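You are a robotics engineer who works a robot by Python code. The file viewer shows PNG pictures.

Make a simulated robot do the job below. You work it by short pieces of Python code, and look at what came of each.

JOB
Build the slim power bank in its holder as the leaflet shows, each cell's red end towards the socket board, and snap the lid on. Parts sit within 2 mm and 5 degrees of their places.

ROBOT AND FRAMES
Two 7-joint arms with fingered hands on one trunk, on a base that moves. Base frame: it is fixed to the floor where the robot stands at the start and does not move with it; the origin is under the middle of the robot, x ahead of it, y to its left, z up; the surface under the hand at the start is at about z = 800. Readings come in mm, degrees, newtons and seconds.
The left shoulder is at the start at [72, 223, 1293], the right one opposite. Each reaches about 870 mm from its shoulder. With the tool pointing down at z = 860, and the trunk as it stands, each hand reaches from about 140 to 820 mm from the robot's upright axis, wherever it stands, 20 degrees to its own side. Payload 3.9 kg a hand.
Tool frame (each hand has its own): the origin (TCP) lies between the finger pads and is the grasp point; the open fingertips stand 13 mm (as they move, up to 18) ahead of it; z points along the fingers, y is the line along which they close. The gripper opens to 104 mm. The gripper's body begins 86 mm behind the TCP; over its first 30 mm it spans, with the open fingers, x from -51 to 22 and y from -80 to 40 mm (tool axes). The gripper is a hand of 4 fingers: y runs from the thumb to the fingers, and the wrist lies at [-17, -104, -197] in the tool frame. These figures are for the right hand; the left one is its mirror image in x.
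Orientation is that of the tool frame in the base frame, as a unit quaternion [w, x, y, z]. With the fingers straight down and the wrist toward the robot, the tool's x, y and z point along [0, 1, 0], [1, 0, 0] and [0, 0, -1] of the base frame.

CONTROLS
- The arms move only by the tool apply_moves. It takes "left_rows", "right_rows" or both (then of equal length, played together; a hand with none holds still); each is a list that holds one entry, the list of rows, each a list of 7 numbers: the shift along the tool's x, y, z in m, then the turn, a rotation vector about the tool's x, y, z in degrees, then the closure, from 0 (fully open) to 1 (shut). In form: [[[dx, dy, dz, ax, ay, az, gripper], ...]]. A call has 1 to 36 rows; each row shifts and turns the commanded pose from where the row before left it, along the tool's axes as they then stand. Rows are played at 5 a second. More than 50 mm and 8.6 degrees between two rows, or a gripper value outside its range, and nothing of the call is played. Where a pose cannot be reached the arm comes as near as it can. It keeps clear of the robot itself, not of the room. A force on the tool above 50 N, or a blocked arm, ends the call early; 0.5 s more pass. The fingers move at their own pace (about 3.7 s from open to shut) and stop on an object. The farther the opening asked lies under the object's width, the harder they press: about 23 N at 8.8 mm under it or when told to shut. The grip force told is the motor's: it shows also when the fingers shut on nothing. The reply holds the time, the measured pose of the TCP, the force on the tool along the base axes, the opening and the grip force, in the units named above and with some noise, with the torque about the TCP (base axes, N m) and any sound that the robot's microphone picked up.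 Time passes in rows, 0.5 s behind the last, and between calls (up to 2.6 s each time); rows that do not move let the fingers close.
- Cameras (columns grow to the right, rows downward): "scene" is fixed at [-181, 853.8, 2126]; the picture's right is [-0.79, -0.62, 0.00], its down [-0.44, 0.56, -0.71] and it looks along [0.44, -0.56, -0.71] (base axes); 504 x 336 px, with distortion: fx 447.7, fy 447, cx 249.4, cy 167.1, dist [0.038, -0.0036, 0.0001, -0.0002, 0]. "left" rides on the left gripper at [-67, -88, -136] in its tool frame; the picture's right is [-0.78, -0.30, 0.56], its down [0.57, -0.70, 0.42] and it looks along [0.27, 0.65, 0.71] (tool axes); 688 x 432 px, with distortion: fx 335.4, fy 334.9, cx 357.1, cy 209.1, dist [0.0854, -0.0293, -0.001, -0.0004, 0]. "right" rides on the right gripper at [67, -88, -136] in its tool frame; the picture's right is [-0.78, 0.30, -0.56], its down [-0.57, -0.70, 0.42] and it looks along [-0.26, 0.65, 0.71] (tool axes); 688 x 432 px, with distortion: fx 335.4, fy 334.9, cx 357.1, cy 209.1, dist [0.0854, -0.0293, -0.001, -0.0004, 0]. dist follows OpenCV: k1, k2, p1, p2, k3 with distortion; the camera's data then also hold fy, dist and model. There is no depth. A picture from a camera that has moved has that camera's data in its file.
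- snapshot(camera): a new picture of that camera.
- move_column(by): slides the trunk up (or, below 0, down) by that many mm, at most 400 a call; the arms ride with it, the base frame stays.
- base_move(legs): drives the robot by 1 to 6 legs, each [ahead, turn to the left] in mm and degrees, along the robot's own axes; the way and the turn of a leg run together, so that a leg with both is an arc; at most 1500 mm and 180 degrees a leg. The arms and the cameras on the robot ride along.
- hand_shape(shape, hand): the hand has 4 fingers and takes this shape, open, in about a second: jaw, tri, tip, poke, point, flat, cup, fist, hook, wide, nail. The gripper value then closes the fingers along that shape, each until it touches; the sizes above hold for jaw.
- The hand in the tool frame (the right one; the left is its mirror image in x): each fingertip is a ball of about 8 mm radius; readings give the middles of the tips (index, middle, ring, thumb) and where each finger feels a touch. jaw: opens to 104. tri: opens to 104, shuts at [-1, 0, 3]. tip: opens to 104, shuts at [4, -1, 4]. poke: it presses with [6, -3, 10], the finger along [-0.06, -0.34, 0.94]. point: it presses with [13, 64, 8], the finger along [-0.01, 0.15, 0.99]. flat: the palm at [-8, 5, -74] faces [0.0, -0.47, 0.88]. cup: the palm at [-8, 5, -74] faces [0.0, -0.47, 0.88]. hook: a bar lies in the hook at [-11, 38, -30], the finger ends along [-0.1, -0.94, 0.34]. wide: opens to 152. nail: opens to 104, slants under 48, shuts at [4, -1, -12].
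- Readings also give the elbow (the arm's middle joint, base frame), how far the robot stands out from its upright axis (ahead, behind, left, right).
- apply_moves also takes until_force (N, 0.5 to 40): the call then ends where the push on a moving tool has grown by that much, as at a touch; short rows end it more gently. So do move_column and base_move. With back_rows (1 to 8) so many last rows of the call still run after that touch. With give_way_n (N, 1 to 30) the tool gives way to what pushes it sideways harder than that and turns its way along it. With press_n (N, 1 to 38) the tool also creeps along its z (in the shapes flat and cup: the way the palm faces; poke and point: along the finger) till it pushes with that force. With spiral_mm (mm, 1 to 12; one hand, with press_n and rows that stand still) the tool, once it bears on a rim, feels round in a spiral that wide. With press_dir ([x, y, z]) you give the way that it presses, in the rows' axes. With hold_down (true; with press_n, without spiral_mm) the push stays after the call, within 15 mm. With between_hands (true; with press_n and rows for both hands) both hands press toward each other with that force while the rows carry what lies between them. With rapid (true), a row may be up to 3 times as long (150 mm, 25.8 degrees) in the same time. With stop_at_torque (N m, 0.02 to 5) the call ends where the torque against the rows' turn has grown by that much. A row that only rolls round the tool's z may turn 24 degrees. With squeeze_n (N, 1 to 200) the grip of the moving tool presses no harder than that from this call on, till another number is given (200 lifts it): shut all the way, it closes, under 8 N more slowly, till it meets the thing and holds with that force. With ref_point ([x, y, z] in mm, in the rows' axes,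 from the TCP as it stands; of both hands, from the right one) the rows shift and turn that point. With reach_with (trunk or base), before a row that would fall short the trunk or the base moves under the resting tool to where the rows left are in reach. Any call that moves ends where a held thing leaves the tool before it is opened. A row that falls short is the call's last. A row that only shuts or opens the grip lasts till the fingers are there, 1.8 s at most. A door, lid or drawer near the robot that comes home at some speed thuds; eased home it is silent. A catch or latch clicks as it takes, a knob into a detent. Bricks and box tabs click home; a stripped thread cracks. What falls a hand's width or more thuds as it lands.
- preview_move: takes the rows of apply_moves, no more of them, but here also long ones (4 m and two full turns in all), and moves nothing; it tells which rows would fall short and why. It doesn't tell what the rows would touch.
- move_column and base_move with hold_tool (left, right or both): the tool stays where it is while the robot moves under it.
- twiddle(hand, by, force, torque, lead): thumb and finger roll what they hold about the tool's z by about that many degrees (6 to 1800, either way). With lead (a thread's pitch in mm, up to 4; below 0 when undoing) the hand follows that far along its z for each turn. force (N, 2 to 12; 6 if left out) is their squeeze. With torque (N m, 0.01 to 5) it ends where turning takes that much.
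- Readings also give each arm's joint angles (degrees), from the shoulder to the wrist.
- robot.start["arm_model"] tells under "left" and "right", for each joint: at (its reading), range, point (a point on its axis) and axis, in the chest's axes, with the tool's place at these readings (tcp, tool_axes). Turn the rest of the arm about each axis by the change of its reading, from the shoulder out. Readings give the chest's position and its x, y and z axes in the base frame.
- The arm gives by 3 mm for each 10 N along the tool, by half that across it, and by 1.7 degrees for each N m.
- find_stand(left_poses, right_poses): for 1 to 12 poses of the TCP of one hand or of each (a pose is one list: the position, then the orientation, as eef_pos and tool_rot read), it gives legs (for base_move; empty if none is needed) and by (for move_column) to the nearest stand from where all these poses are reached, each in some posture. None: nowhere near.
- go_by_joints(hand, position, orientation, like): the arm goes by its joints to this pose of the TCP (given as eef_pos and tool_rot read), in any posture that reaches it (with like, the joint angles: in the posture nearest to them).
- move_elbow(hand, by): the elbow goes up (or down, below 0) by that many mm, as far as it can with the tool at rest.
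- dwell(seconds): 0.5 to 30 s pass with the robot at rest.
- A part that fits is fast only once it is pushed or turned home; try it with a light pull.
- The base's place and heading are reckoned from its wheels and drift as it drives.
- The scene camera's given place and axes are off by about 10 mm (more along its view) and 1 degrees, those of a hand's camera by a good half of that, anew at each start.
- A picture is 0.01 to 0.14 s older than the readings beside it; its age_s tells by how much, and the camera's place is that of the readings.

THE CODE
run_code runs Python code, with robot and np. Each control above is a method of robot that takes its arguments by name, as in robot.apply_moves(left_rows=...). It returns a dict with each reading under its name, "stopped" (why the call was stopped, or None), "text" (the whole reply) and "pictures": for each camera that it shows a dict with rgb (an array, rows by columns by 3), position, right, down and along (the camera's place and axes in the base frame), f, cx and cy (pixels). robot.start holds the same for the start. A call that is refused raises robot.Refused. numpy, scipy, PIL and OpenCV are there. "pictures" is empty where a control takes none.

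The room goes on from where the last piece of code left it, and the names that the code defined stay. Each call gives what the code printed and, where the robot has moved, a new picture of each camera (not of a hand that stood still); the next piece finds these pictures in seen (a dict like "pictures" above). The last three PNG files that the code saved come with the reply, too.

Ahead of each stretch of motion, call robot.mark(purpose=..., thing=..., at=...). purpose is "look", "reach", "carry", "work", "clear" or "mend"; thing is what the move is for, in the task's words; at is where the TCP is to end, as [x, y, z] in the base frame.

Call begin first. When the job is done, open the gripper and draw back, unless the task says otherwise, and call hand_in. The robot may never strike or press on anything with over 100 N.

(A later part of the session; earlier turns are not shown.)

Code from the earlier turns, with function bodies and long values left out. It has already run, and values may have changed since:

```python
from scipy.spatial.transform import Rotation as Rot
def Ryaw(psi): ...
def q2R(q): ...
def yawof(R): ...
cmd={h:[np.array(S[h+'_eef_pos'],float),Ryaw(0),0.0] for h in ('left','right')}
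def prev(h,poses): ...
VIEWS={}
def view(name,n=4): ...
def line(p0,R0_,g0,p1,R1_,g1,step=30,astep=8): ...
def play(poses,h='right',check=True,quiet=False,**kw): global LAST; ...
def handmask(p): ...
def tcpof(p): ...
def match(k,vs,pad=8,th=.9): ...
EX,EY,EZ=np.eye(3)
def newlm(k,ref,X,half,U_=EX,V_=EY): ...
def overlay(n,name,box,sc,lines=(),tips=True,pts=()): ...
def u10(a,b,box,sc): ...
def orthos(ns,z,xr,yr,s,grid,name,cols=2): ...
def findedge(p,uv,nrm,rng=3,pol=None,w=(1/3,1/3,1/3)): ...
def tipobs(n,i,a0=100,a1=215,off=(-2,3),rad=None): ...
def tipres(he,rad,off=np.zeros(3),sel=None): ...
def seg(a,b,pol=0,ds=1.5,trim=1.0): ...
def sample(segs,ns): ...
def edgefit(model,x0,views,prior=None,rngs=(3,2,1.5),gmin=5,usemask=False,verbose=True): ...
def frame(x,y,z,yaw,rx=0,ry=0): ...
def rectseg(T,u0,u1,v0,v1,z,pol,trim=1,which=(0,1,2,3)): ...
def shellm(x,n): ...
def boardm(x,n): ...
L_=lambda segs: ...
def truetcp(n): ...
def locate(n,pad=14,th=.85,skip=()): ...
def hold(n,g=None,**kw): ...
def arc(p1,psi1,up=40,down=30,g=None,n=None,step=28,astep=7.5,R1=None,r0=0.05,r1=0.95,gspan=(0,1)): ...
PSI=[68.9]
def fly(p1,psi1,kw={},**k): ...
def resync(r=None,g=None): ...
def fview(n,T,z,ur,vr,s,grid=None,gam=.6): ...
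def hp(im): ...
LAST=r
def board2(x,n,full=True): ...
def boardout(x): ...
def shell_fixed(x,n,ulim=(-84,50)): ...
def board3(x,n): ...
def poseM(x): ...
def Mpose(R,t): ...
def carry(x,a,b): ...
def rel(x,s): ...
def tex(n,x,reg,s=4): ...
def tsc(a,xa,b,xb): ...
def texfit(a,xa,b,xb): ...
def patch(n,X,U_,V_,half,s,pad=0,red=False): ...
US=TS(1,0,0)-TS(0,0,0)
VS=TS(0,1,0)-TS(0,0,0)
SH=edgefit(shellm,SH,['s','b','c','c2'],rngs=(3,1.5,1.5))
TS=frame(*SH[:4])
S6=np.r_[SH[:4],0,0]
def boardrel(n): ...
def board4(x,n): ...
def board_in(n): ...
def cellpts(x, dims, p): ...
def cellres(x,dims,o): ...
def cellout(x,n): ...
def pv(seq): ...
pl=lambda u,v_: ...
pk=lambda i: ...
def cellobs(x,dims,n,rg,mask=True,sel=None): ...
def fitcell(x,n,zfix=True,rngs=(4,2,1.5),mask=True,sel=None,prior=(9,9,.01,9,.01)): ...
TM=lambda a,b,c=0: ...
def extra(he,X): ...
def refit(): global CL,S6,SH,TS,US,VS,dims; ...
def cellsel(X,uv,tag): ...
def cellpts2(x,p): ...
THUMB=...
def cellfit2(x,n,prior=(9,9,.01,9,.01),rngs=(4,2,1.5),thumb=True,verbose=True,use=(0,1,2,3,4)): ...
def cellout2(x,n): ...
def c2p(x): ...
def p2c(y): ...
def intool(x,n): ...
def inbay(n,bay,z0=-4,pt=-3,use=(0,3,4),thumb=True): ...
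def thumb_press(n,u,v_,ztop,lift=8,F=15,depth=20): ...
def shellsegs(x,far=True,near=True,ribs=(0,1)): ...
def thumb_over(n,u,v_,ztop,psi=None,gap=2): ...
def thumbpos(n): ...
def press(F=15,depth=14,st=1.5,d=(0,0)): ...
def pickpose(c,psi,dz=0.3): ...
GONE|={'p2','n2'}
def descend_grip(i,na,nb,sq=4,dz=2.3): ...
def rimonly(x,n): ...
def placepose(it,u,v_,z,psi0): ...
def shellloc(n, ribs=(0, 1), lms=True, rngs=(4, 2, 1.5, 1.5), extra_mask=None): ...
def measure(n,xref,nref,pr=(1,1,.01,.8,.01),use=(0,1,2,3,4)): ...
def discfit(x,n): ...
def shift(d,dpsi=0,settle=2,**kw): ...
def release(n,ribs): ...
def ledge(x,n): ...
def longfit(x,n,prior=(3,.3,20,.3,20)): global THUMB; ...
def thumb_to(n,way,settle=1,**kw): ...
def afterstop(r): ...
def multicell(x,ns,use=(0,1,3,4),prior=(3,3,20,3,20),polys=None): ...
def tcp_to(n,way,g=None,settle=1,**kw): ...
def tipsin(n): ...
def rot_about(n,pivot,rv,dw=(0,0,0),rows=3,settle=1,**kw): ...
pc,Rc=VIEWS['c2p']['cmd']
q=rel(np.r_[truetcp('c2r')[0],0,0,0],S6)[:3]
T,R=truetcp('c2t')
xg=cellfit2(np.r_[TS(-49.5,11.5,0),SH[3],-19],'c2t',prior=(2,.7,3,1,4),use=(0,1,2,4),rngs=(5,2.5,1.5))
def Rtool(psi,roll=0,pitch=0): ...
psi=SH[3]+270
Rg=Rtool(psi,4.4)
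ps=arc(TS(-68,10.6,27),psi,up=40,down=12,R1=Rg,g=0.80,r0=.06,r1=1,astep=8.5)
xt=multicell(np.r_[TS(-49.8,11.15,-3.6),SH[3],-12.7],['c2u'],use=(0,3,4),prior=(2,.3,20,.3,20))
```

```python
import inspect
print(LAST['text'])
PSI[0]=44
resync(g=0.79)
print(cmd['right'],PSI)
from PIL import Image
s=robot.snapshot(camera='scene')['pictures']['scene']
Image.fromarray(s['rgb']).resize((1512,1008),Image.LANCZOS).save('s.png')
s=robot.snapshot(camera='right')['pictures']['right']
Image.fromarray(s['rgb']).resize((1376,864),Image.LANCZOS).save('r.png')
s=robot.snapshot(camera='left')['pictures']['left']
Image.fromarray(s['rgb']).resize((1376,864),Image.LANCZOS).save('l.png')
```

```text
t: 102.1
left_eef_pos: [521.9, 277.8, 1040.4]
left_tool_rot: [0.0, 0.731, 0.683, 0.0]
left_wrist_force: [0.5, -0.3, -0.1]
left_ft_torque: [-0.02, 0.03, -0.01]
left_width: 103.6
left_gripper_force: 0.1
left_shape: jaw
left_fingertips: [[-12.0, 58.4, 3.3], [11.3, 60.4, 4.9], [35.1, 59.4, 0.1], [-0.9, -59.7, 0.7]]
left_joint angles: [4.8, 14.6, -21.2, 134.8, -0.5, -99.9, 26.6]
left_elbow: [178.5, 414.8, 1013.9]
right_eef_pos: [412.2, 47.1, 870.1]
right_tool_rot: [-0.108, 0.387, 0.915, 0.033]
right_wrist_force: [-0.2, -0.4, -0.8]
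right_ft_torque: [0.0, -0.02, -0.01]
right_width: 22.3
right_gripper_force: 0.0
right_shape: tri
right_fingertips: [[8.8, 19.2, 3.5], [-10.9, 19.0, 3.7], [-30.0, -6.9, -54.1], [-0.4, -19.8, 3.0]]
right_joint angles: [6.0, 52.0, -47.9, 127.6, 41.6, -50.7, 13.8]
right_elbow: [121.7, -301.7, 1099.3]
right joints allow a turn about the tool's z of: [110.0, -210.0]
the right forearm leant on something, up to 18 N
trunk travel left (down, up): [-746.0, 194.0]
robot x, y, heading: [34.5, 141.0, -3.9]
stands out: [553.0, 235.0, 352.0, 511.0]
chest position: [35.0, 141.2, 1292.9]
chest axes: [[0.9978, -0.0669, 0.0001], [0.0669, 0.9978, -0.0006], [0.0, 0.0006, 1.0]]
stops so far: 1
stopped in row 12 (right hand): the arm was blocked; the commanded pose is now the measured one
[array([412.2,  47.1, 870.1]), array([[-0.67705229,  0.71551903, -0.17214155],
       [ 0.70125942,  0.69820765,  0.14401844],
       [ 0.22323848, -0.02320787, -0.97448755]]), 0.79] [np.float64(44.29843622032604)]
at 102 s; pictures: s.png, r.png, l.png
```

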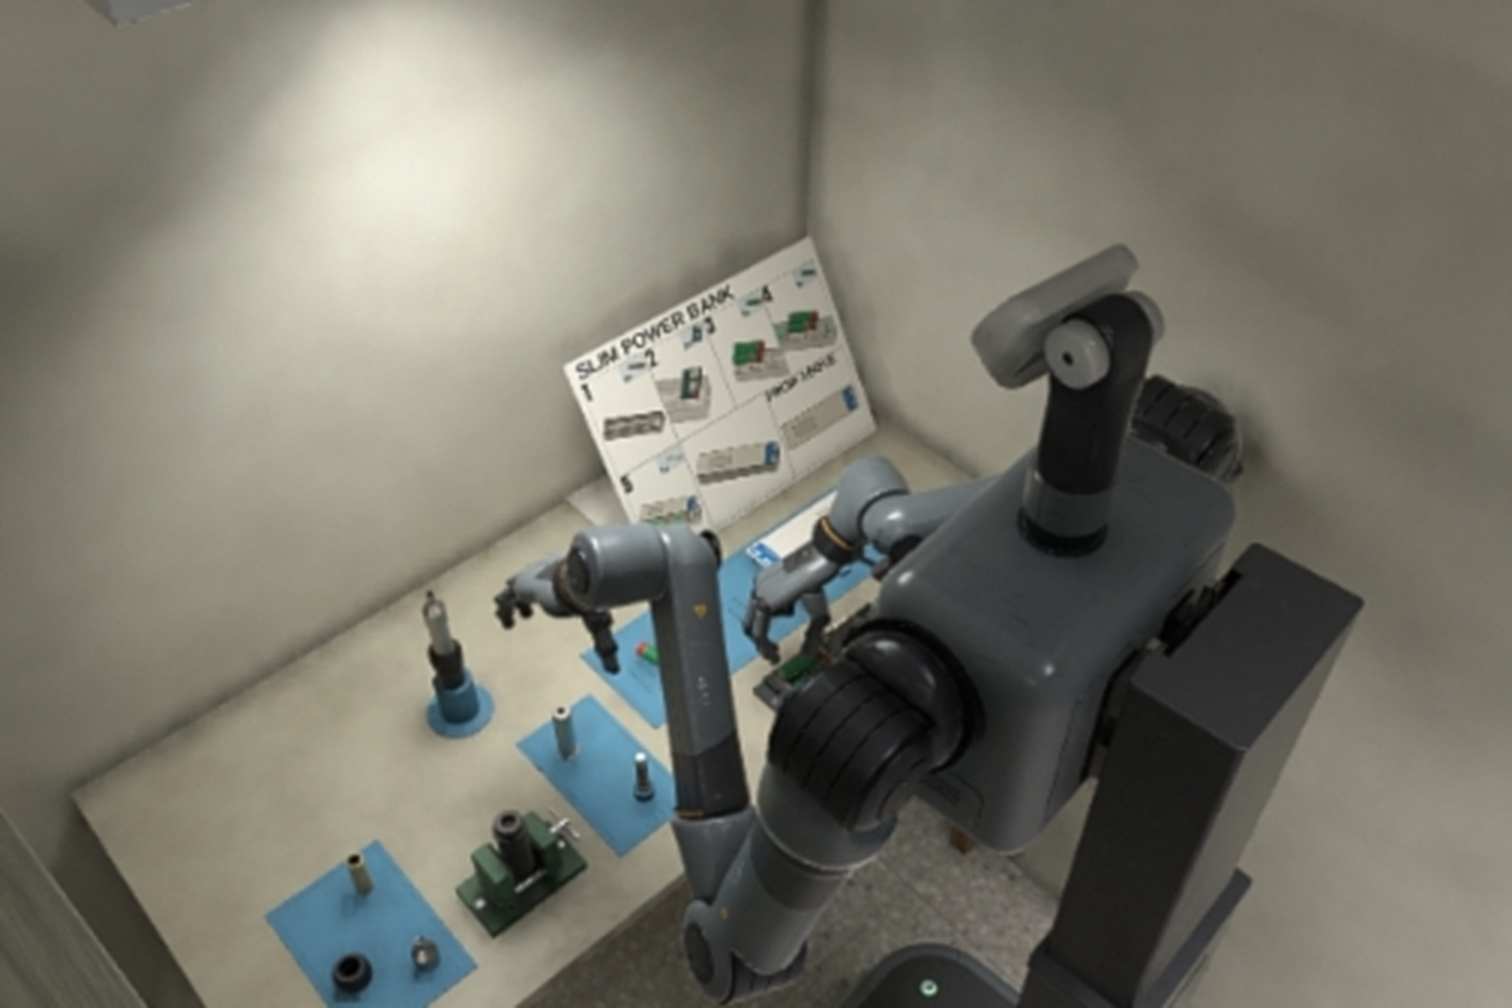

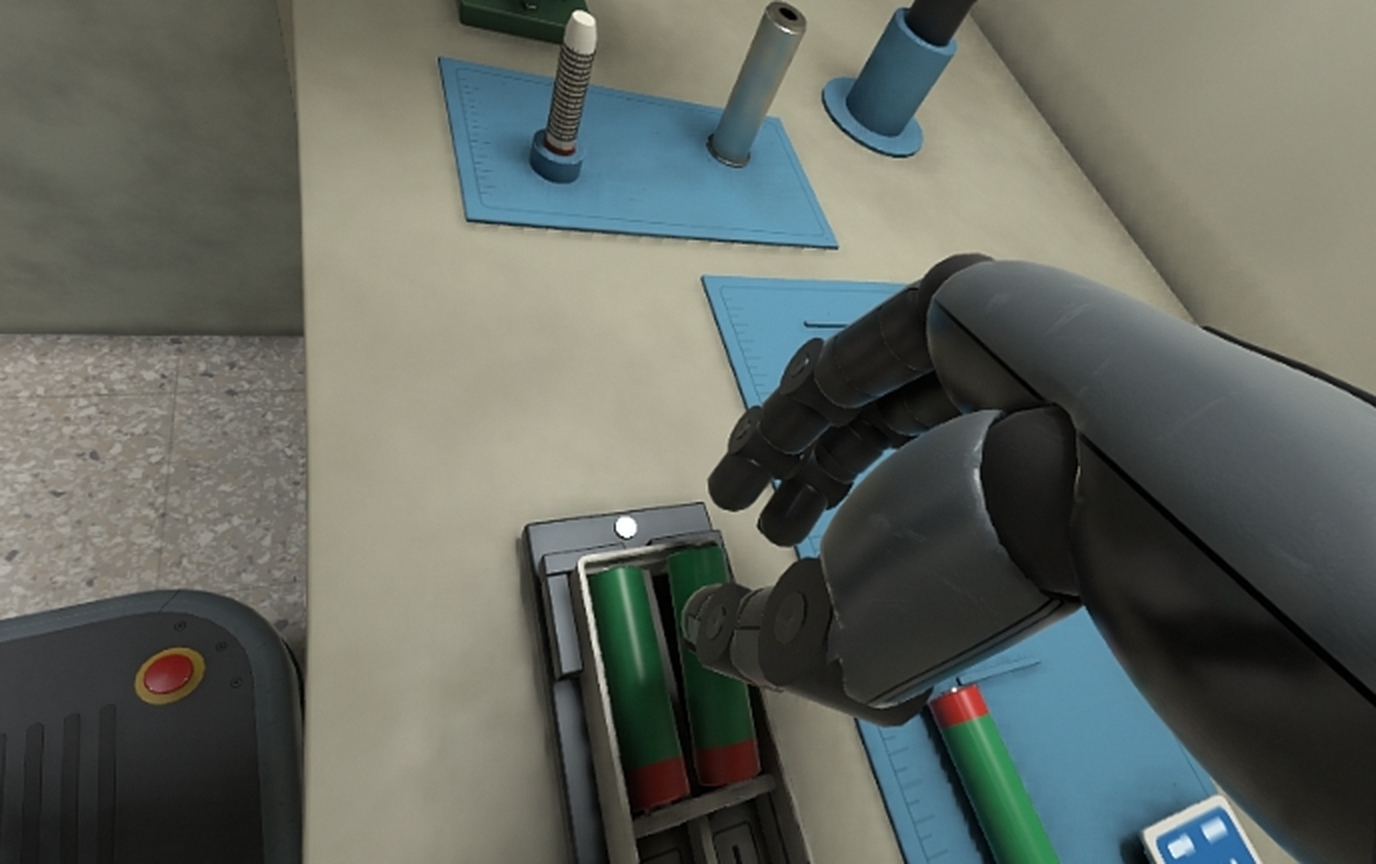

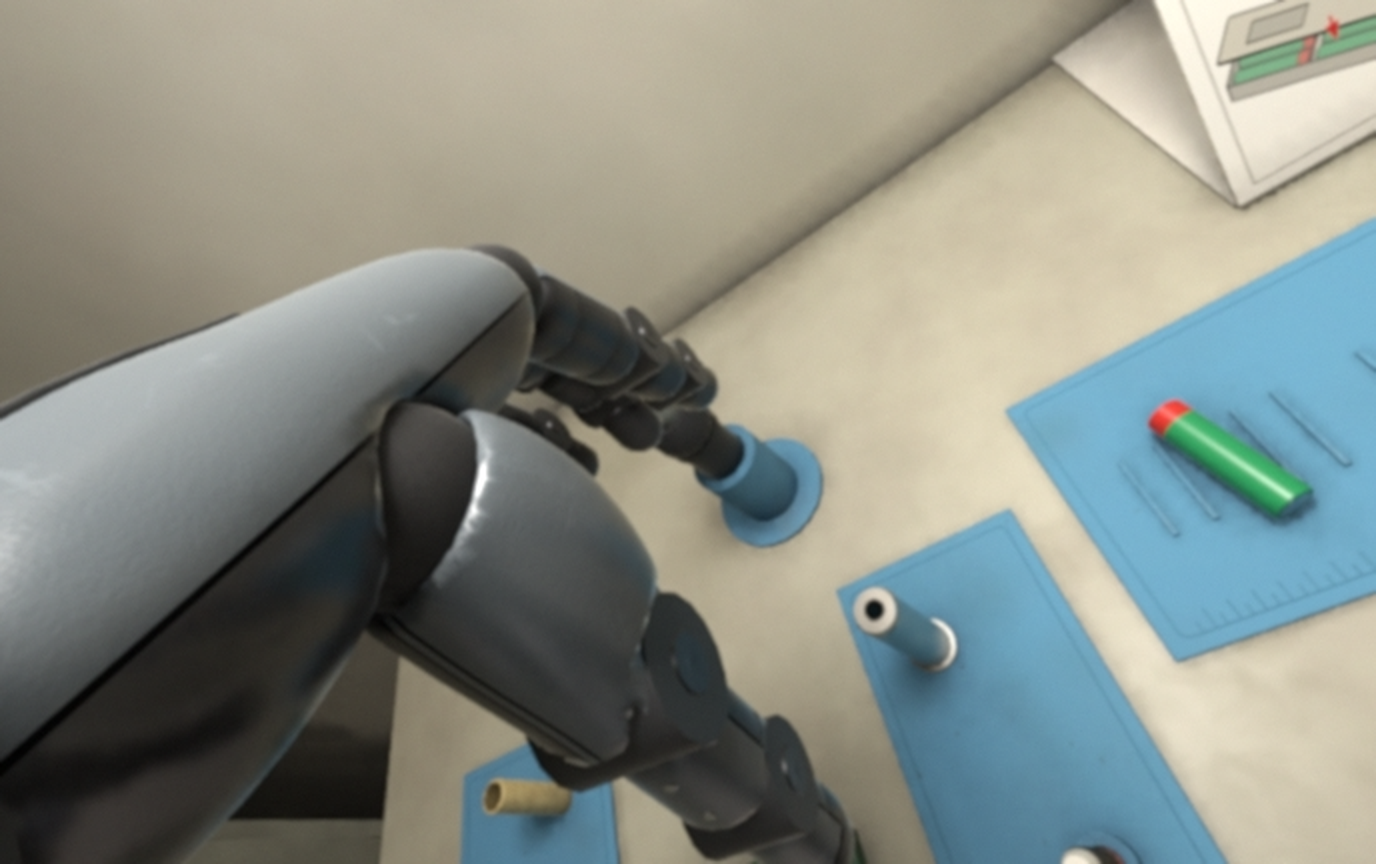

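```python
for n,v in VIEWS.items():
    r=v.get('r')
    if r is None or 'right_elbow' not in r: continue
    print(n,np.round(r['right_eef_pos']),round(yawof(q2R(r['right_tool_rot']))),r['right_elbow'],r['right_joint angles'],r['chest position'][2])
print(robot.start['arm_model']['right'])
ps=arc([412,47,858],170.8,R1=Rtool(170.8,4.4))
print(prev('right',ps))
```

```text
a [ 437.  -34. 1095.] -4 [134.8, -48.3, 1005.1] [2.9, -5.7, -26.6, 143.8, -21.3, -113.0, 11.9] 1291.5
b [449. -71. 998.] 18 [60.2, -148.4, 1009.2] [-9.9, 14.1, -14.5, 141.3, 13.7, -90.7, 0.8] 1292.5
c [453. -98. 935.] 42 [54.4, -189.4, 1024.7] [-11.1, 21.4, -5.6, 131.6, 39.3, -83.3, -25.7] 1293.4
c2 [453. -98. 935.] 42 [54.4, -189.4, 1024.7] [-11.1, 21.4, -5.6, 131.6, 39.4, -83.3, -25.7] 1293.3
d [ 467. -130.  894.] 63 [87.2, -222.6, 1035.9] [-4.5, 28.5, -2.5, 117.1, 58.4, -84.8, -49.5] 1293.4
e [ 488. -148.  848.] 81 [136.5, -237.8, 1046.5] [4.9, 31.5, -6.2, 99.6, 67.7, -87.3, -70.4] 1293.4
f [ 490. -151.  832.] 69 [116.2, -219.4, 1037.9] [1.0, 28.4, -4.9, 101.2, 61.2, -81.2, -62.8] 1291.4
g [ 489. -148.  823.] 69 [117.0, -222.6, 1037.4] [1.1, 28.1, -5.5, 100.1, 60.9, -80.3, -63.6] 1291.4
h [ 489. -148.  824.] 69 [117.0, -222.6, 1037.4] [1.1, 28.1, -5.4, 100.2, 61.0, -80.3, -63.6] 1291.4
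i [ 488. -148.  831.] 69 [114.7, -223.1, 1036.5] [0.9, 28.4, -5.2, 101.3, 61.1, -80.9, -62.9] 1291.4
j [ 478. -143.  856.] 52 [77.7, -210.0, 1027.3] [-6.4, 25.3, -2.9, 112.6, 51.7, -76.9, -45.5] 1291.4
k [ 478. -144.  856.] 52 [77.7, -210.0, 1027.3] [-6.3, 25.3, -2.9, 112.6, 51.8, -77.1, -45.6] 1291.4
l [ 474. -148.  826.] 79 [120.5, -234.5, 1042.3] [1.9, 31.2, -7.3, 99.9, 66.2, -84.2, -71.0] 1291.4
m [ 472. -146.  816.] 79 [119.7, -234.1, 1043.4] [1.9, 30.9, -7.8, 98.6, 65.9, -83.3, -71.8] 1291.4
n [ 473. -146.  816.] 79 [119.7, -234.1, 1043.4] [1.9, 30.9, -7.8, 98.6, 65.8, -83.3, -71.8] 1291.4
o [380. -90. 844.] -8 [-72.3, -113.0, 1047.2] [-36.2, 12.0, -24.8, 128.3, -17.0, -56.8, 25.7] 1291.4
p [382. -89. 842.] -8 [-72.3, -113.0, 1047.2] [-36.1, 11.9, -24.7, 128.0, -17.0, -56.5, 25.7] 1291.4
q [382. -89. 842.] -8 [-72.3, -113.0, 1047.2] [-36.1, 11.9, -24.7, 128.0, -17.0, -56.5, 25.7] 1291.3
r [412. -95. 836.] -8 [-39.2, -126.6, 1031.7] [-29.1, 13.5, -23.3, 123.6, -13.9, -58.3, 27.3] 1291.1
t [414. -93. 834.] -8 [-36.5, -124.3, 1032.4] [-28.7, 13.1, -23.6, 123.0, -14.2, -58.5, 27.4] 1290.9
c1a [571.  71. 829.] 97 [280.8, -168.0, 1086.3] [35.2, 22.3, -40.4, 76.2, 73.0, -73.5, -67.2] 1291.1
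c1b0 [570.  70. 817.] 97 [281.4, -168.7, 1082.5] [34.8, 21.7, -40.6, 74.3, 73.0, -72.3, -68.9] 1291.2
c1b [569.  71. 817.] 97 [283.0, -168.1, 1079.8] [34.9, 21.5, -40.8, 74.1, 72.9, -72.2, -68.8] 1292.1
c1c [569.  69. 820.] 97 [283.0, -169.0, 1082.7] [34.6, 22.0, -40.7, 75.2, 72.7, -72.6, -68.1] 1292.1
c1d [387.  26. 843.] 175 [276.1, -236.3, 1115.9] [37.2, 37.6, -62.6, 104.7, 84.3, -100.7, -110.0] 1292.9
c1e [386.  29. 844.] 175 [274.2, -232.2, 1109.6] [37.3, 37.0, -62.6, 104.3, 84.3, -100.5, -109.4] 1292.9
c1f [388.  31. 843.] 175 [275.8, -231.1, 1111.3] [37.3, 36.9, -62.7, 104.3, 84.2, -100.5, -109.3] 1292.9
c1g [387.  29. 843.] 175 [274.3, -233.7, 1114.8] [37.2, 37.1, -62.6, 104.4, 84.3, -100.5, -109.5] 1292.9
c1h [387.  29. 843.] 175 [274.3, -233.7, 1114.8] [37.2, 37.1, -62.6, 104.4, 84.2, -100.5, -109.4] 1292.9
c1i [374.  36. 837.] 175 [269.4, -235.4, 1108.8] [35.7, 37.4, -63.9, 107.2, 81.9, -98.9, -107.4] 1292.8
c1j [360.  13. 846.] 175 [257.7, -251.6, 1114.9] [34.0, 41.7, -62.4, 111.0, 84.1, -99.9, -108.1] 1292.9
c1k [361.  12. 840.] 175 [257.0, -252.5, 1113.8] [33.7, 41.8, -62.9, 110.9, 82.5, -98.8, -108.5] 1292.8
c2a [561. -26. 833.] 133 [321.7, -191.4, 1131.8] [46.5, 28.6, -49.1, 62.4, 89.7, -90.9, -106.1] 1292.9
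c2b0 [558. -25. 817.] 133 [321.2, -183.4, 1128.2] [46.1, 27.5, -49.6, 60.3, 89.1, -89.9, -107.7] 1292.9
c2b [558. -26. 817.] 133 [319.7, -181.1, 1129.3] [46.1, 27.6, -49.5, 60.4, 89.1, -89.9, -107.7] 1292.9
c2c [541. -19. 851.] 100 [255.2, -256.5, 1115.3] [32.2, 40.6, -42.5, 89.1, 85.7, -73.0, -70.3] 1292.8
c2d [411.  30. 849.] -12 [-4.4, -118.1, 1018.8] [-21.3, 12.7, -44.6, 118.4, -33.1, -69.2, 51.2] 1292.8
c2e [412.  31. 844.] -10 [-5.3, -122.7, 1019.9] [-21.0, 13.2, -44.5, 118.0, -32.2, -68.3, 50.5] 1292.8
c2f [412.  30. 845.] -10 [-3.3, -122.1, 1017.8] [-21.1, 13.3, -44.4, 118.1, -32.1, -68.2, 50.4] 1292.8
c2f2 [412.  30. 845.] -10 [-3.3, -122.1, 1017.8] [-21.1, 13.3, -44.4, 118.1, -32.1, -68.2, 50.4] 1292.8
c2f3 [412.  30. 844.] -10 [-3.3, -122.1, 1017.8] [-21.1, 13.3, -44.3, 118.0, -32.1, -68.2, 50.4] 1292.8
c2g [412.  30. 845.] -10 [-3.3, -122.1, 1017.8] [-21.1, 13.3, -44.4, 118.0, -32.1, -68.2, 50.4] 1292.8
c2h [440.  64. 854.] -10 [52.1, -131.9, 1007.5] [-10.1, 14.0, -49.3, 113.7, -29.0, -74.9, 57.0] 1293.1
c2i [439.  58. 845.] -11 [47.8, -135.6, 1006.7] [-10.8, 14.8, -48.8, 113.0, -28.8, -73.1, 57.5] 1292.3
c2j [437.  50. 850.] -11 [40.6, -142.2, 1013.4] [-12.2, 16.1, -47.6, 115.4, -27.8, -72.5, 57.0] 1292.4
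c2k [439.  55. 859.] -11 [44.6, -133.6, 1009.6] [-11.2, 14.5, -47.9, 115.8, -28.0, -74.8, 55.6] 1291.9
c2l [441.  68. 848.] -10 [51.7, -128.9, 1004.9] [-10.2, 12.8, -49.2, 112.0, -29.8, -74.0, 57.0] 1292.7
c2m [436.  48. 857.] -10 [42.5, -141.3, 1009.9] [-11.6, 15.7, -47.9, 116.2, -28.0, -74.5, 55.7] 1292.6
c2n [442.  46. 854.] -10 [47.9, -139.8, 1008.3] [-11.1, 15.3, -46.9, 115.5, -26.5, -74.1, 55.0] 1292.3
c2o [414.  50. 843.] -9 [25.0, -145.4, 1014.7] [-15.4, 17.5, -49.1, 117.1, -29.3, -71.3, 56.3] 1292.6
c2p [414.  48. 844.] -9 [19.6, -146.2, 1014.9] [-15.7, 17.9, -48.9, 117.4, -29.3, -71.0, 56.3] 1292.6
c2q [413.  47. 846.] -9 [34.8, -136.9, 1009.6] [-13.0, 15.3, -51.2, 114.6, -33.4, -77.6, 54.4] 1292.6
c2r [412.  46. 843.] -9 [20.9, -148.0, 1019.4] [-16.0, 17.9, -48.5, 117.7, -28.7, -70.6, 55.8] 1292.6
c2s [414.  48. 844.] -9 [20.2, -147.2, 1014.4] [-15.9, 17.7, -48.7, 117.5, -29.0, -70.7, 55.9] 1292.6
c2t [414.  46. 847.] -9 [-10.6, -174.8, 1032.8] [-21.9, 23.7, -42.1, 122.8, -15.5, -54.0, 58.2] 1293.2
c2u [412.  47. 870.] 44 [121.7, -301.7, 1099.3] [6.0, 52.0, -47.9, 127.6, 41.6, -50.7, 13.8] 1292.9
{'at': [2.92, -5.75, -26.69, 143.72, -21.29, -112.93, 11.99], 'range': [[-66.0, 170.0], [-23.0, 147.0], [-147.0, 147.0], [2.0, 144.0], [-164.0, 164.0], [-115.0, 115.0], [-172.0, 172.0]], 'point': [[69.8, -153.6, 0.1], [70.9, -223.1, 0.1], [75.0, -214.4, -86.1], [110.8, -180.3, -284.7], [185.7, -146.6, -207.0], [308.3, -162.5, -1.5], [341.4, -162.5, -45.4]], 'axis': [[0.0, -0.9553, 0.2955], [-0.9987, -0.015, -0.0487], [0.047, 0.1006, -0.9938], [0.4663, -0.8821, -0.0672], [0.4849, 0.1913, 0.8534], [0.1659, -0.9782, 0.125], [0.6019, 0.0, -0.7985]], 'slides': [False, False, False, False, False, False, False], 'tcp': [412.8, -145.7, -198.0], 'tool_axes': [[0.0, 1.0, 0.0],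 [1.0, 0.0, 0.0001], [0.0001, 0.0, -1.0]]}
{'stopped': None, 'text': 'every row is in reach\nright fingertips at the last pose, as now bent (base frame): [[391.0, 40.0, 853.0], [394.0, 59.0, 853.0], [418.0, 74.0, 912.0], [431.0, 42.0, 857.0]]', 'every row is in reach': '', 'right fingertips at the last pose, as now bent (base frame)': [[391.0, 40.0, 853.0], [394.0, 59.0, 853.0], [418.0, 74.0, 912.0], [431.0, 42.0, 857.0]], 'pictures': {}}
at 102 s; pictures: scene
```

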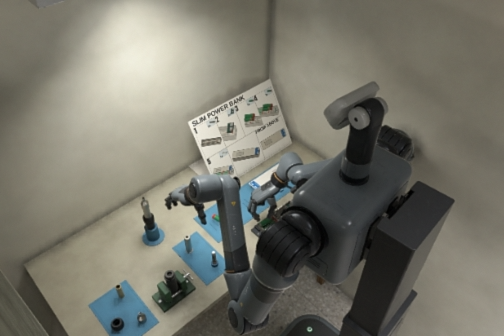

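```python
AM=robot.start['arm_model']['right']
def fk(q,chest=None):
    r=chest or LAST
    C=np.array(r['chest position'],float);A=np.array(r['chest axes'],float).T
    Rm=np.eye(3);t=np.zeros(3);pts=[];axs=[]
    for i in range(7):
        p=Rm@np.array(AM['point'][i])+t;a=Rm@np.array(AM['axis'][i]);a/=np.linalg.norm(a)
        pts.append(C+A@p);axs.append(A@a)
        Q=Rot.from_rotvec(a*np.radians(q[i]-AM['at'][i])).as_matrix()
        Rm=Q@Rm;t=Q@(t-p)+p
    return C+A@(Rm@np.array(AM['tcp'])+t),A@Rm@np.array(AM['tool_axes']).T,np.array(pts),np.array(axs)
def wall(p): return (p[1]+416+0.174*(p[0]-434))/1.015
def jac(q):
    P,R,pts,axs=fk(q)
    return P,R,pts,np.vstack([np.cross(axs,P-pts).T/1000,axs.T])
def ikpath(q,poses,W=None,verbose=True):
    q=np.array(q,float);out=[]
    for (p,Rr,g) in poses:
        for it in range(30):
            P,R,pts,J=jac(q)
            e=np.r_[(p-P)/1000,Rot.from_matrix(Rr@R.T).as_rotvec()]
            dq=np.linalg.pinv(J)@e;s=min(1,0.02/max(1e-9,abs(dq).max()))
            q+=np.degrees(dq*s)
            if abs(dq).max()<1e-4:break
        out.append((q.copy(),pts[3]))
        if verbose: print(np.round(p),round(yawof(Rr)),q.round(),pts[3].round(),'wall',round(wall(pts[3])))
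    return out
r=VIEWS['c2t']['r']
print(fk(LAST['right_joint angles'])[0],fk(LAST['right_joint angles'])[2][3],wall(LAST['right_elbow']))
ps=line(r['right_eef_pos'],q2R(r['right_tool_rot']),0,cmd['right'][0],cmd['right'][1],0)
o=ikpath(r['right_joint angles'],ps)
print('c1c->c1d')
a,b=VIEWS['c1c']['r'],VIEWS['c1d']['r']
o=ikpath(a['right_joint angles'],line(a['right_eef_pos'],q2R(a['right_tool_rot']),0,b['right_eef_pos'],q2R(b['right_tool_rot']),0));print(b['right_elbow'],b['right_joint angles'])
print('c2c->c2d')
a,b=VIEWS['c2c']['r'],VIEWS['c2d']['r']
o=ikpath(a['right_joint angles'],line(a['right_eef_pos'],q2R(a['right_tool_rot']),0,b['right_eef_pos'],q2R(b['right_tool_rot']),0));print(b['right_elbow'],b['right_joint angles'])
```

```text
[410.85323372  45.08597158 869.76400041] [ 123.54731777 -302.20229607 1101.18559094] 59.07369458128081
[414.  46. 851.] -1 [-18.  29. -42. 124.  -8. -54.  53.] [   6. -199. 1038.] wall 141
[414.  46. 854.] 6 [-15.  34. -43. 126.   0. -53.  47.] [  24. -224. 1045.] wall 119
[413.  46. 857.] 14 [-11.  38. -44. 127.   8. -52.  41.] [  43. -246. 1055.] wall 100
[413.  47. 860.] 22 [ -7.  43. -45. 127.  16. -51.  36.] [  64. -266. 1066.] wall 84
[413.  47. 864.] 29 [ -2.  47. -46. 128.  25. -50.  29.] [  86. -282. 1079.] wall 72
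[412.  47. 867.] 37 [  2.  50. -48. 128.  33. -50.  22.] [ 107. -295. 1092.] wall 63
[412.  47. 870.] 44 [  7.  53. -49. 127.  41. -50.  15.] [ 128. -304. 1104.] wall 58
c1c->c1d
[551.  65. 823.] 105 [ 35.  23. -42.  77.  75. -77. -74.] [ 278. -175. 1084.] wall 211
[533.  61. 825.] 113 [ 34.  25. -43.  79.  77. -81. -79.] [ 277. -181. 1085.] wall 204
[515.  56. 827.] 121 [ 34.  26. -44.  82.  78. -84. -84.] [ 275. -187. 1086.] wall 199
[496.  52. 830.] 129 [ 34.  27. -45.  84.  80. -88. -88.] [ 273. -192. 1087.] wall 193
[478.  48. 832.] 136 [ 34.  28. -47.  87.  80. -91. -92.] [ 271. -198. 1088.] wall 187
[460.  43. 834.] 144 [ 33.  29. -49.  90.  81. -95. -96.] [ 268. -203. 1089.] wall 182
[442.  39. 836.] 152 [  33.   31.  -51.   93.   81.  -98. -100.] [ 266. -208. 1090.] wall 176
[424.  34. 839.] 160 [  33.   32.  -53.   96.   81. -100. -104.] [ 263. -213. 1092.] wall 170
[405.  30. 841.] 168 [  33.   33.  -55.  100.   81. -103. -108.] [ 261. -219. 1093.] wall 165
[387.  26. 843.] 175 [  33.   34.  -58.  104.   80. -105. -111.] [ 258. -224. 1095.] wall 159
[276.1, -236.3, 1115.9] [37.2, 37.6, -62.6, 104.7, 84.3, -100.7, -110.0]
c2c->c2d
[532. -15. 851.] 92 [ 28.  43. -42.  95.  82. -68. -62.] [ 234. -264. 1109.] wall 116
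[523. -12. 851.] 84 [ 24.  44. -41. 100.  77. -63. -52.] [ 215. -272. 1104.] wall 104
[513.  -8. 851.] 76 [ 20.  45. -41. 105.  70. -59. -42.] [ 195. -278. 1099.] wall 95
[504.  -5. 850.] 68 [ 16.  45. -40. 110.  62. -56. -31.] [ 175. -280. 1092.] wall 89
[495.  -1. 850.] 60 [ 11.  45. -40. 113.  52. -54. -20.] [ 154. -278. 1083.] wall 88
[485.   2. 850.] 52 [  6.  43. -39. 116.  42. -54. -10.] [ 133. -270. 1072.] wall 92
[476.   6. 850.] 44 [  2.  40. -39. 119.  31. -55.  -1.] [ 111. -258. 1059.] wall 100
[467.   9. 850.] 36 [ -3.  36. -39. 120.  21. -56.   8.] [  89. -241. 1047.] wall 113
[458.  13. 850.] 28 [ -7.  32. -39. 121.  11. -58.  15.] [  68. -221. 1037.] wall 129
[448.  16. 849.] 20 [-11.  27. -39. 121.   1. -60.  22.] [  48. -199. 1028.] wall 148
[439.  20. 849.] 12 [-14.  23. -40. 121.  -9. -62.  29.] [  31. -176. 1023.] wall 167
[430.  23. 849.] 4 [-17.  19. -41. 120. -18. -64.  35.] [  15. -153. 1019.] wall 188
[420.  27. 849.] -4 [-20.  14. -42. 119. -26. -66.  42.] [   2. -130. 1019.] wall 208
[411.  30. 849.] -12 [-22.  11. -44. 118. -34. -68.  49.] [  -8. -109. 1019.] wall 227
[-4.4, -118.1, 1018.8] [-21.3, 12.7, -44.6, 118.4, -33.1, -69.2, 51.2]
at 102 s; pictures: none, as the robot has not moved
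```

```python
def elb(q,by):
    q=np.array(q,float);P0,R0_,pts0,_=fk(q);z1=pts0[3][2]+by
    for it in range(500):
        P,R,pts,J=jac(q);nv=np.linalg.svd(J)[2][-1]
        dz=fk(q+nv*.5)[2][3][2]-pts[3][2]
        if abs(pts[3][2]-z1)<1:break
        q+=nv*.5*np.sign(dz*(z1-pts[3][2]))
        P,R,pts,J=jac(q);q+=np.degrees(np.linalg.pinv(J)@np.r_[(P0-P)/1000,Rot.from_matrix(R0_@R.T).as_rotvec()])
    return q
q=elb(LAST['right_joint angles'],-50);print(q.round(),fk(q)[2][3])
psi=SH[3]+270
ps=arc(TS(-68,10.6,27),psi,up=8,down=8,R1=Rtool(psi,4.4),g=.8)
o=ikpath(q,ps)
def elbowchk(ps):
    o=ikpath(LAST['right_joint angles'],ps,verbose=False);w=min(wall(e) for q,e in o);print('min wall',round(w),'end q',o[-1][0].round());return w
```

```text
[ -4.  37. -36. 127.  39. -63.   1.] [  80.41147818 -247.64302436 1051.63370522]
[412.  47. 871.] 44 [ -4.  37. -36. 127.  39. -63.   1.] [  82. -247. 1051.] wall 107
[412.  47. 871.] 48 [ -2.  38. -36. 126.  42. -63.  -2.] [  90. -251. 1054.] wall 104
[412.  47. 872.] 53 [ -0.  39. -37. 125.  46. -64.  -6.] [ 102. -256. 1058.] wall 100
[412.  47. 872.] 58 [  2.  40. -37. 125.  51. -65. -11.] [ 114. -260. 1062.] wall 98
[412.  47. 873.] 64 [  5.  41. -38. 123.  55. -67. -16.] [ 126. -264. 1066.] wall 97
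[412.  47. 873.] 70 [  8.  41. -39. 122.  59. -68. -22.] [ 139. -266. 1069.] wall 98
[412.  47. 873.] 76 [ 10.  42. -40. 121.  63. -70. -27.] [ 152. -266. 1073.] wall 99
[412.  47. 872.] 83 [ 13.  42. -41. 119.  66. -72. -33.] [ 165. -266. 1076.] wall 102
[412.  47. 872.] 90 [ 16.  42. -42. 118.  69. -75. -39.] [ 178. -265. 1080.] wall 105
[412.  47. 871.] 97 [ 18.  41. -43. 116.  72. -77. -45.] [ 190. -262. 1083.] wall 110
[412.  47. 871.] 104 [ 21.  41. -44. 114.  74. -80. -51.] [ 202. -259. 1085.] wall 115
[412.  47. 870.] 111 [ 23.  40. -46. 113.  76. -82. -57.] [ 213. -255. 1088.] wall 120
[412.  47. 868.] 118 [ 25.  39. -47. 111.  78. -85. -63.] [ 223. -251. 1091.] wall 126
[412.  47. 867.] 125 [ 27.  39. -49. 110.  79. -87. -69.] [ 233. -247. 1093.] wall 132
[412.  47. 866.] 132 [ 29.  38. -51. 108.  80. -89. -74.] [ 241. -243. 1096.] wall 138
[412.  47. 865.] 139 [ 31.  37. -52. 107.  80. -92. -80.] [ 249. -239. 1098.] wall 143
[412.  47. 863.] 145 [ 32.  37. -54. 106.  81. -93. -85.] [ 256. -235. 1101.] wall 148
[412.  47. 862.] 152 [ 34.  36. -55. 106.  81. -95. -90.] [ 262. -231. 1103.] wall 153
[412.  47. 861.] 157 [ 35.  36. -56. 105.  81. -97. -94.] [ 268. -227. 1105.] wall 157
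[412.  47. 860.] 162 [ 36.  35. -58. 105.  81. -98. -98.] [ 273. -224. 1107.] wall 161
[412.  47. 859.] 167 [  37.   35.  -59.  104.   81.  -99. -102.] [ 277. -222. 1108.] wall 164
[412.  47. 859.] 171 [  38.   34.  -60.  104.   81. -100. -105.] [ 279. -220. 1110.] wall 167
[412.  47. 858.] 171 [  38.   34.  -60.  104.   81. -100. -105.] [ 279. -220. 1110.] wall 167
at 102 s; pictures: none, as the robot has not moved
```

```python
robot.mark(purpose='mend',thing='tilted cell (regrip from the other side)',at=TS(-68,10.6,27).tolist())
LAST=robot.move_elbow(hand='right',by=-55);print(LAST['right_elbow'],LAST['right_eef_pos'],LAST['stopped'],LAST['right_joint angles'])
ps=arc(TS(-68,10.6,27),psi,up=8,down=8,R1=Rtool(psi,4.4),g=.8)
if elbowchk(ps)>85:
    r=play(ps+ps[-1:]);PSI[0]=psi
    print(r['text'])
    view('c2v')
```

```text
[77.6, -241.8, 1047.7] [412.1, 46.8, 870.0] None [-5.3, 35.6, -34.9, 126.7, 38.8, -63.7, -0.4]
min wall 102 end q [  37.   34.  -59.  104.   80. -101. -105.]
t: 108.2
right_eef_pos: [412.5, 47.0, 858.9]
right_tool_rot: [0.025, -0.648, 0.76, -0.027]
right_wrist_force: [0.3, -0.1, 0.0]
right_ft_torque: [-0.03, 0.0, 0.0]
right_width: 22.1
right_gripper_force: 0.1
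right_shape: tri
right_fingertips: [[8.8, 19.2, 3.5], [-10.6, 17.9, 3.7], [-30.0, -6.9, -54.1], [-0.4, -19.8, 3.0]]
right_joint angles: [37.4, 34.6, -59.4, 104.3, 80.9, -100.5, -105.1]
right_elbow: [276.1, -217.5, 1108.1]
right joints allow a turn about the tool's z of: [180.0, -160.0]
robot x, y, heading: [34.6, 141.0, -3.9]
chest position: [35.4, 141.0, 1292.5]
stops so far: 1
t: 108.2
left_eef_pos: [522.1, 278.1, 1040.0]
left_tool_rot: [0.0, 0.731, 0.683, 0.0]
left_wrist_force: [-0.6, -0.7, 0.1]
left_ft_torque: [0.01, -0.01, 0.0]
left_width: 103.6
left_gripper_force: 0.0
left_shape: jaw
left_fingertips: [[-12.0, 58.4, 3.3], [11.3, 60.4, 4.9], [35.1, 59.4, 0.1], [-0.9, -59.7, 0.7]]
left_joint angles: [4.8, 14.6, -21.2, 134.8, -0.5, -100.0, 26.6]
left_elbow: [177.8, 418.2, 1013.6]
right_eef_pos: [412.5, 47.0, 858.9]
right_tool_rot: [0.025, -0.648, 0.76, -0.027]
right_wrist_force: [0.3, -0.1, 0.0]
right_ft_torque: [-0.03, 0.0, 0.0]
right_width: 22.1
right_gripper_force: 0.1
right_shape: tri
right_fingertips: [[8.8, 19.2, 3.5], [-10.6, 17.9, 3.7], [-30.0, -6.9, -54.1], [-0.4, -19.8, 3.0]]
right_joint angles: [37.4, 34.6, -59.4, 104.3, 80.9, -100.5, -105.1]
right_elbow: [276.1, -217.5, 1108.1]
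right joints allow a turn about the tool's z of: [180.0, -160.0]
trunk travel left (down, up): [-746.0, 194.0]
robot x, y, heading: [34.6, 141.0, -3.9]
stands out: [553.0, 235.0, 351.0, 415.0]
chest position: [35.4, 141.0, 1292.5]
chest axes: [[0.9978, -0.0669, -0.0001], [0.0669, 0.9978, 0.0], [0.0001, 0.0, 1.0]]
stops so far: 1
at 108 s; pictures: scene, right
```

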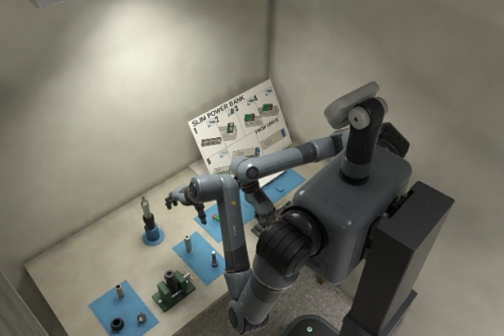

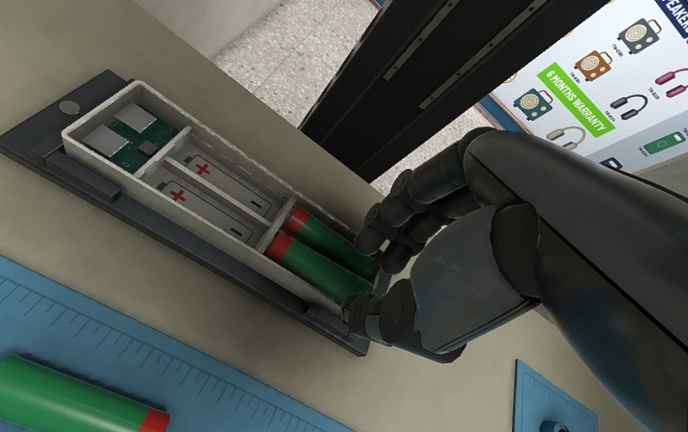

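```python
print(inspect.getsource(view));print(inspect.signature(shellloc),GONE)
shellloc('c2v',ribs=(1,));tipsin('c2v')
x=cellfit2(np.r_[TS(-49.6,11.15,-3.6),SH[3],-12.7],'c2v',prior=(.5,.25,.5,.3,1),use=(0,3,4));print(rel(c2p(x),S6).round(2))
overlay('c2v','t.png',(230,170,430,350),6,cellout2(x,'c2v')+[[s[0],s[1]] for s in shellsegs(S6,ribs=(1,))],tips=False);
```

```text
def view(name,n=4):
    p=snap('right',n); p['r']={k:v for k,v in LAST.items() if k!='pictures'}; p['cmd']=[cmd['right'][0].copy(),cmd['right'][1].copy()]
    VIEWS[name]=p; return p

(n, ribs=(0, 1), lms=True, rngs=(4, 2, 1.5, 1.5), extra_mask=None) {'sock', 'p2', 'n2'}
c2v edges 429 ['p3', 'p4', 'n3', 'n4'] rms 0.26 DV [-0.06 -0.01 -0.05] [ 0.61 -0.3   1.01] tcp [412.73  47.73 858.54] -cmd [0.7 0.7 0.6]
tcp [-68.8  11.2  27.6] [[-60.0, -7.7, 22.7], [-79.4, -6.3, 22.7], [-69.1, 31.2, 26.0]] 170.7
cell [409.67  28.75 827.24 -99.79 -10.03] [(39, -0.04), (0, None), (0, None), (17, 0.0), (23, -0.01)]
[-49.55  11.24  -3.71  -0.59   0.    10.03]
at 108 s; pictures: t.png
```

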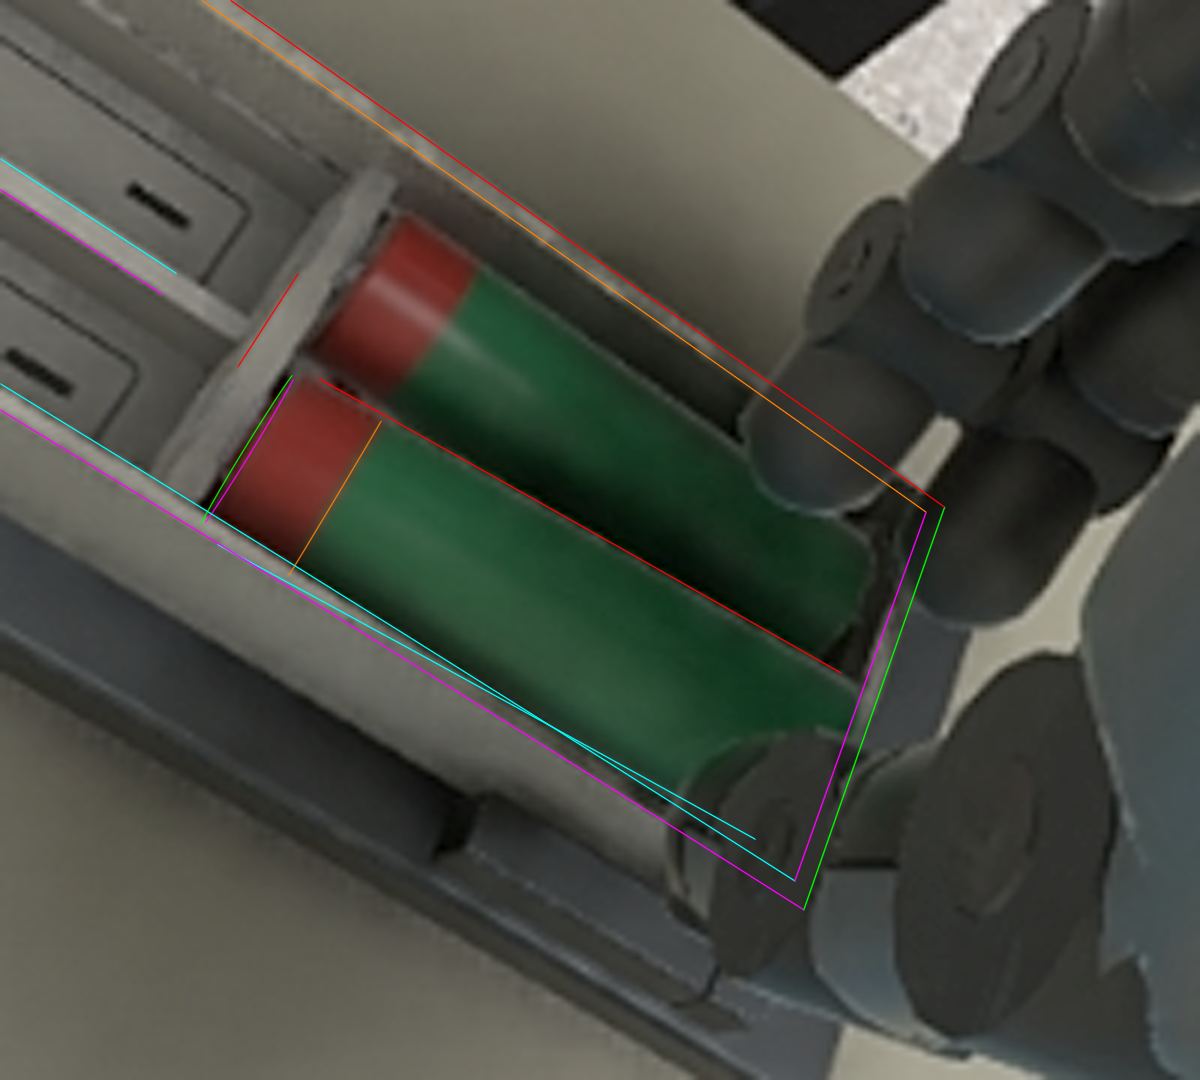

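```python
def tcp_toR(n,way,g=None,settle=1,R1=None,**kw):
    T,R=truetcp(n);p0=VIEWS[n]['cmd'][0];g=cmd['right'][2] if g is None else g;Rc=cmd['right'][1] if R1 is None else R1
    ps=[(p0+(TS(*w)-T),Rc,g) for w in way]
    r=play(ps+ps[-1:]*settle,**kw);afterstop(r);return r
robot.mark(purpose='mend',thing='tilted cell (grip)',at=TS(-67.4,10.6,10).tolist())
r=tcp_toR('c2v',[(-67.8,10.8,22),(-67.4,10.6,17),(-67.4,10.6,13.5),(-67.4,10.6,11.5),(-67.4,10.6,10.0)],g=.83,until_force=3)
view('c2w');shellloc('c2w',ribs=(1,));tipsin('c2w')
overlay('c2w','t.png',(230,170,430,350),6,cellout2(x,'c2w'),tips=False);
```

```text
t: 109.8
right_eef_pos: [410.2, 44.7, 842.4]
right_tool_rot: [0.025, -0.647, 0.762, -0.026]
right_wrist_force: [1.2, 0.1, 1.4]
right_ft_torque: [-0.01, -0.04, 0.01]
right_width: 18.5
right_gripper_force: 0.1
right_shape: tri
right_fingertips: [[7.9, 16.2, 4.0], [-11.3, 16.9, 3.6], [-30.0, -6.9, -54.1], [0.2, -17.9, 1.7]]
right_touch: [[2.2, 17.2, 12.6], -, -, -]
right_joint angles: [36.6, 34.1, -60.6, 102.5, 79.5, -99.0, -106.5]
right_elbow: [276.5, -221.0, 1106.2]
right joints allow a turn about the tool's z of: [170.0, -160.0]
robot x, y, heading: [34.6, 141.0, -3.9]
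chest position: [35.4, 141.1, 1292.5]
stops so far: 1
stopped in row 6 (right hand): the force on the tool changed by as much as was asked; the commanded pose now lies on the row's line, as far along as the tool got
c2w edges 423 ['p3', 'p4', 'n3', 'n4'] rms 0.27 DV [0.06 0.08 0.01] [ 0.42 -0.68 -0.87] tcp [411.02  46.32 842.89] -cmd [-0.1  0.5  0.5]
tcp [-67.1   9.8  11.9] [[-59.3, -6.1, 6.8], [-78.5, -6.8, 7.2], [-66.9, 27.7, 11.5]] 170.6
at 110 s; pictures: scene, right, t.png
```

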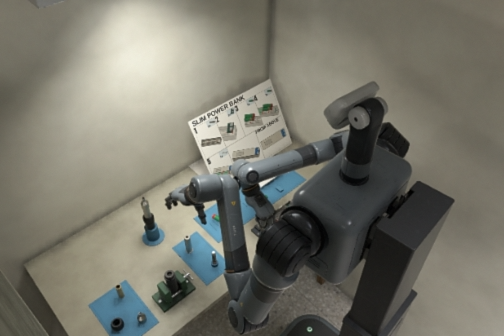

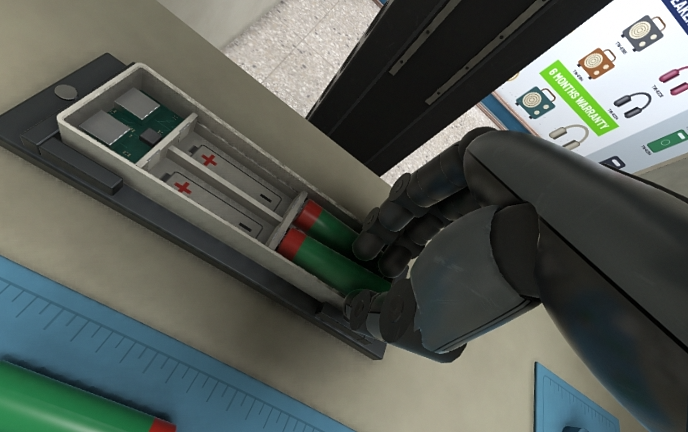

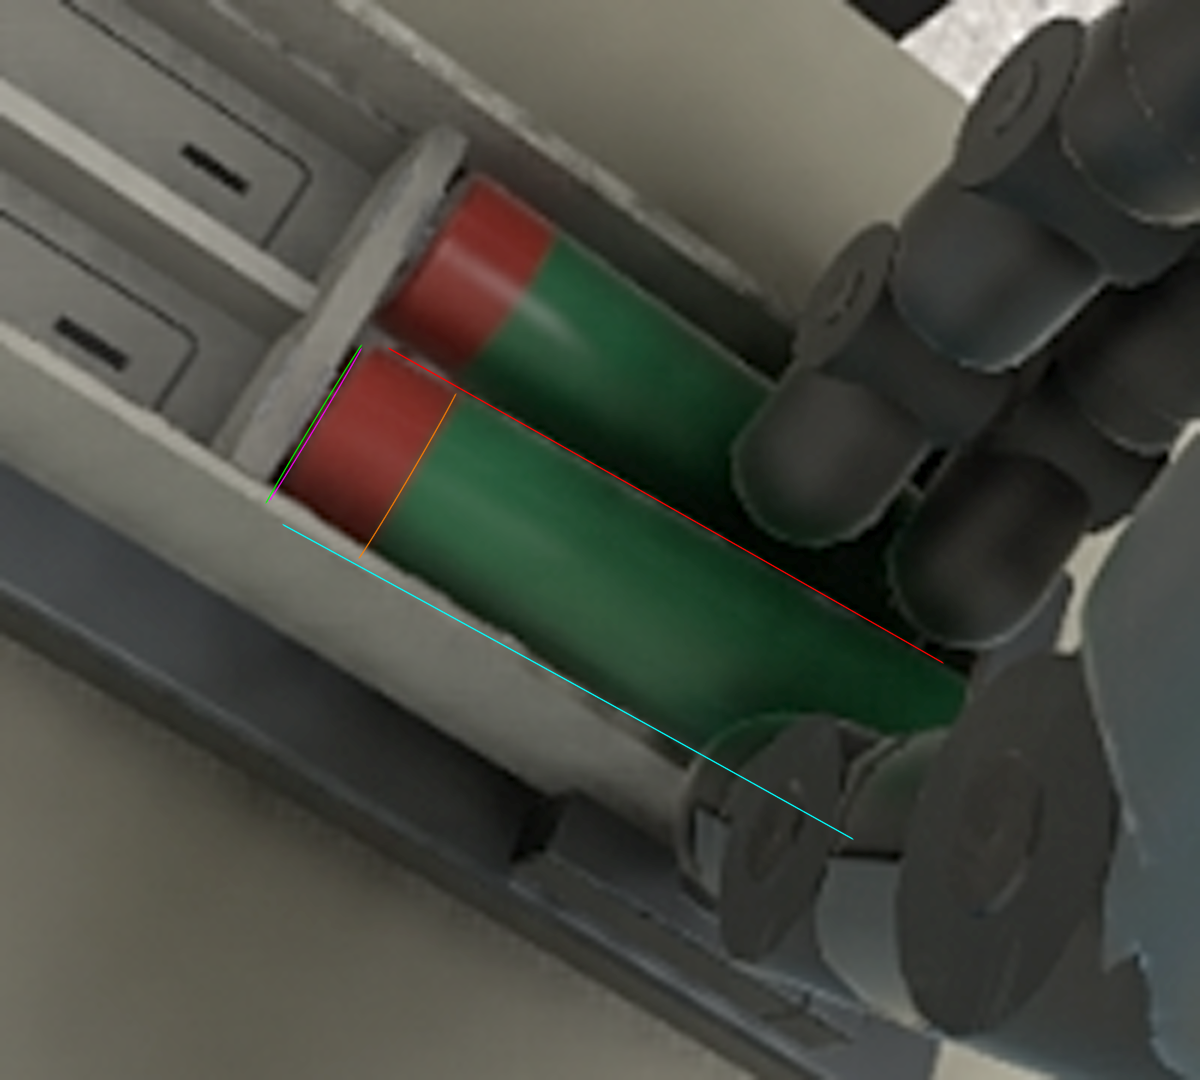

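```python
r=tcp_toR('c2w',[(-67.2,10.9,11.5),(-67.2,10.9,10.3)],R1=Rtool(psi,3.2),quiet=True,settle=1)
print(r['right_wrist_force'],r.get('right_touch'),r['right_fingertips'])
view('c2x');shellloc('c2x',ribs=(1,));tipsin('c2x')
overlay('c2x','t.png',(230,170,430,350),6,cellout2(x,'c2x'),tips=False);
```

```text
[0.3, -0.7, 3.2] [[3.5, 17.2, 11.7], None, None, None] [[7.9, 16.2, 4.0], [-11.3, 16.9, 3.6], [-30.0, -6.9, -54.1], [0.2, -17.9, 1.7]]
c2x edges 421 ['p3', 'p4', 'n3', 'n4'] rms 0.27 DV [ 0.01 -0.01 -0.  ] [1.11 0.28 0.1 ] tcp [412.11  46.38 841.73] -cmd [-0.2  0.6  1. ]
tcp [-67.3  10.8  10.8] [[-59.5, -5.2, 6.0], [-78.7, -5.8, 6.4], [-67.1, 28.8, 10.0]] 170.6
at 111 s; pictures: scene, t.png
```

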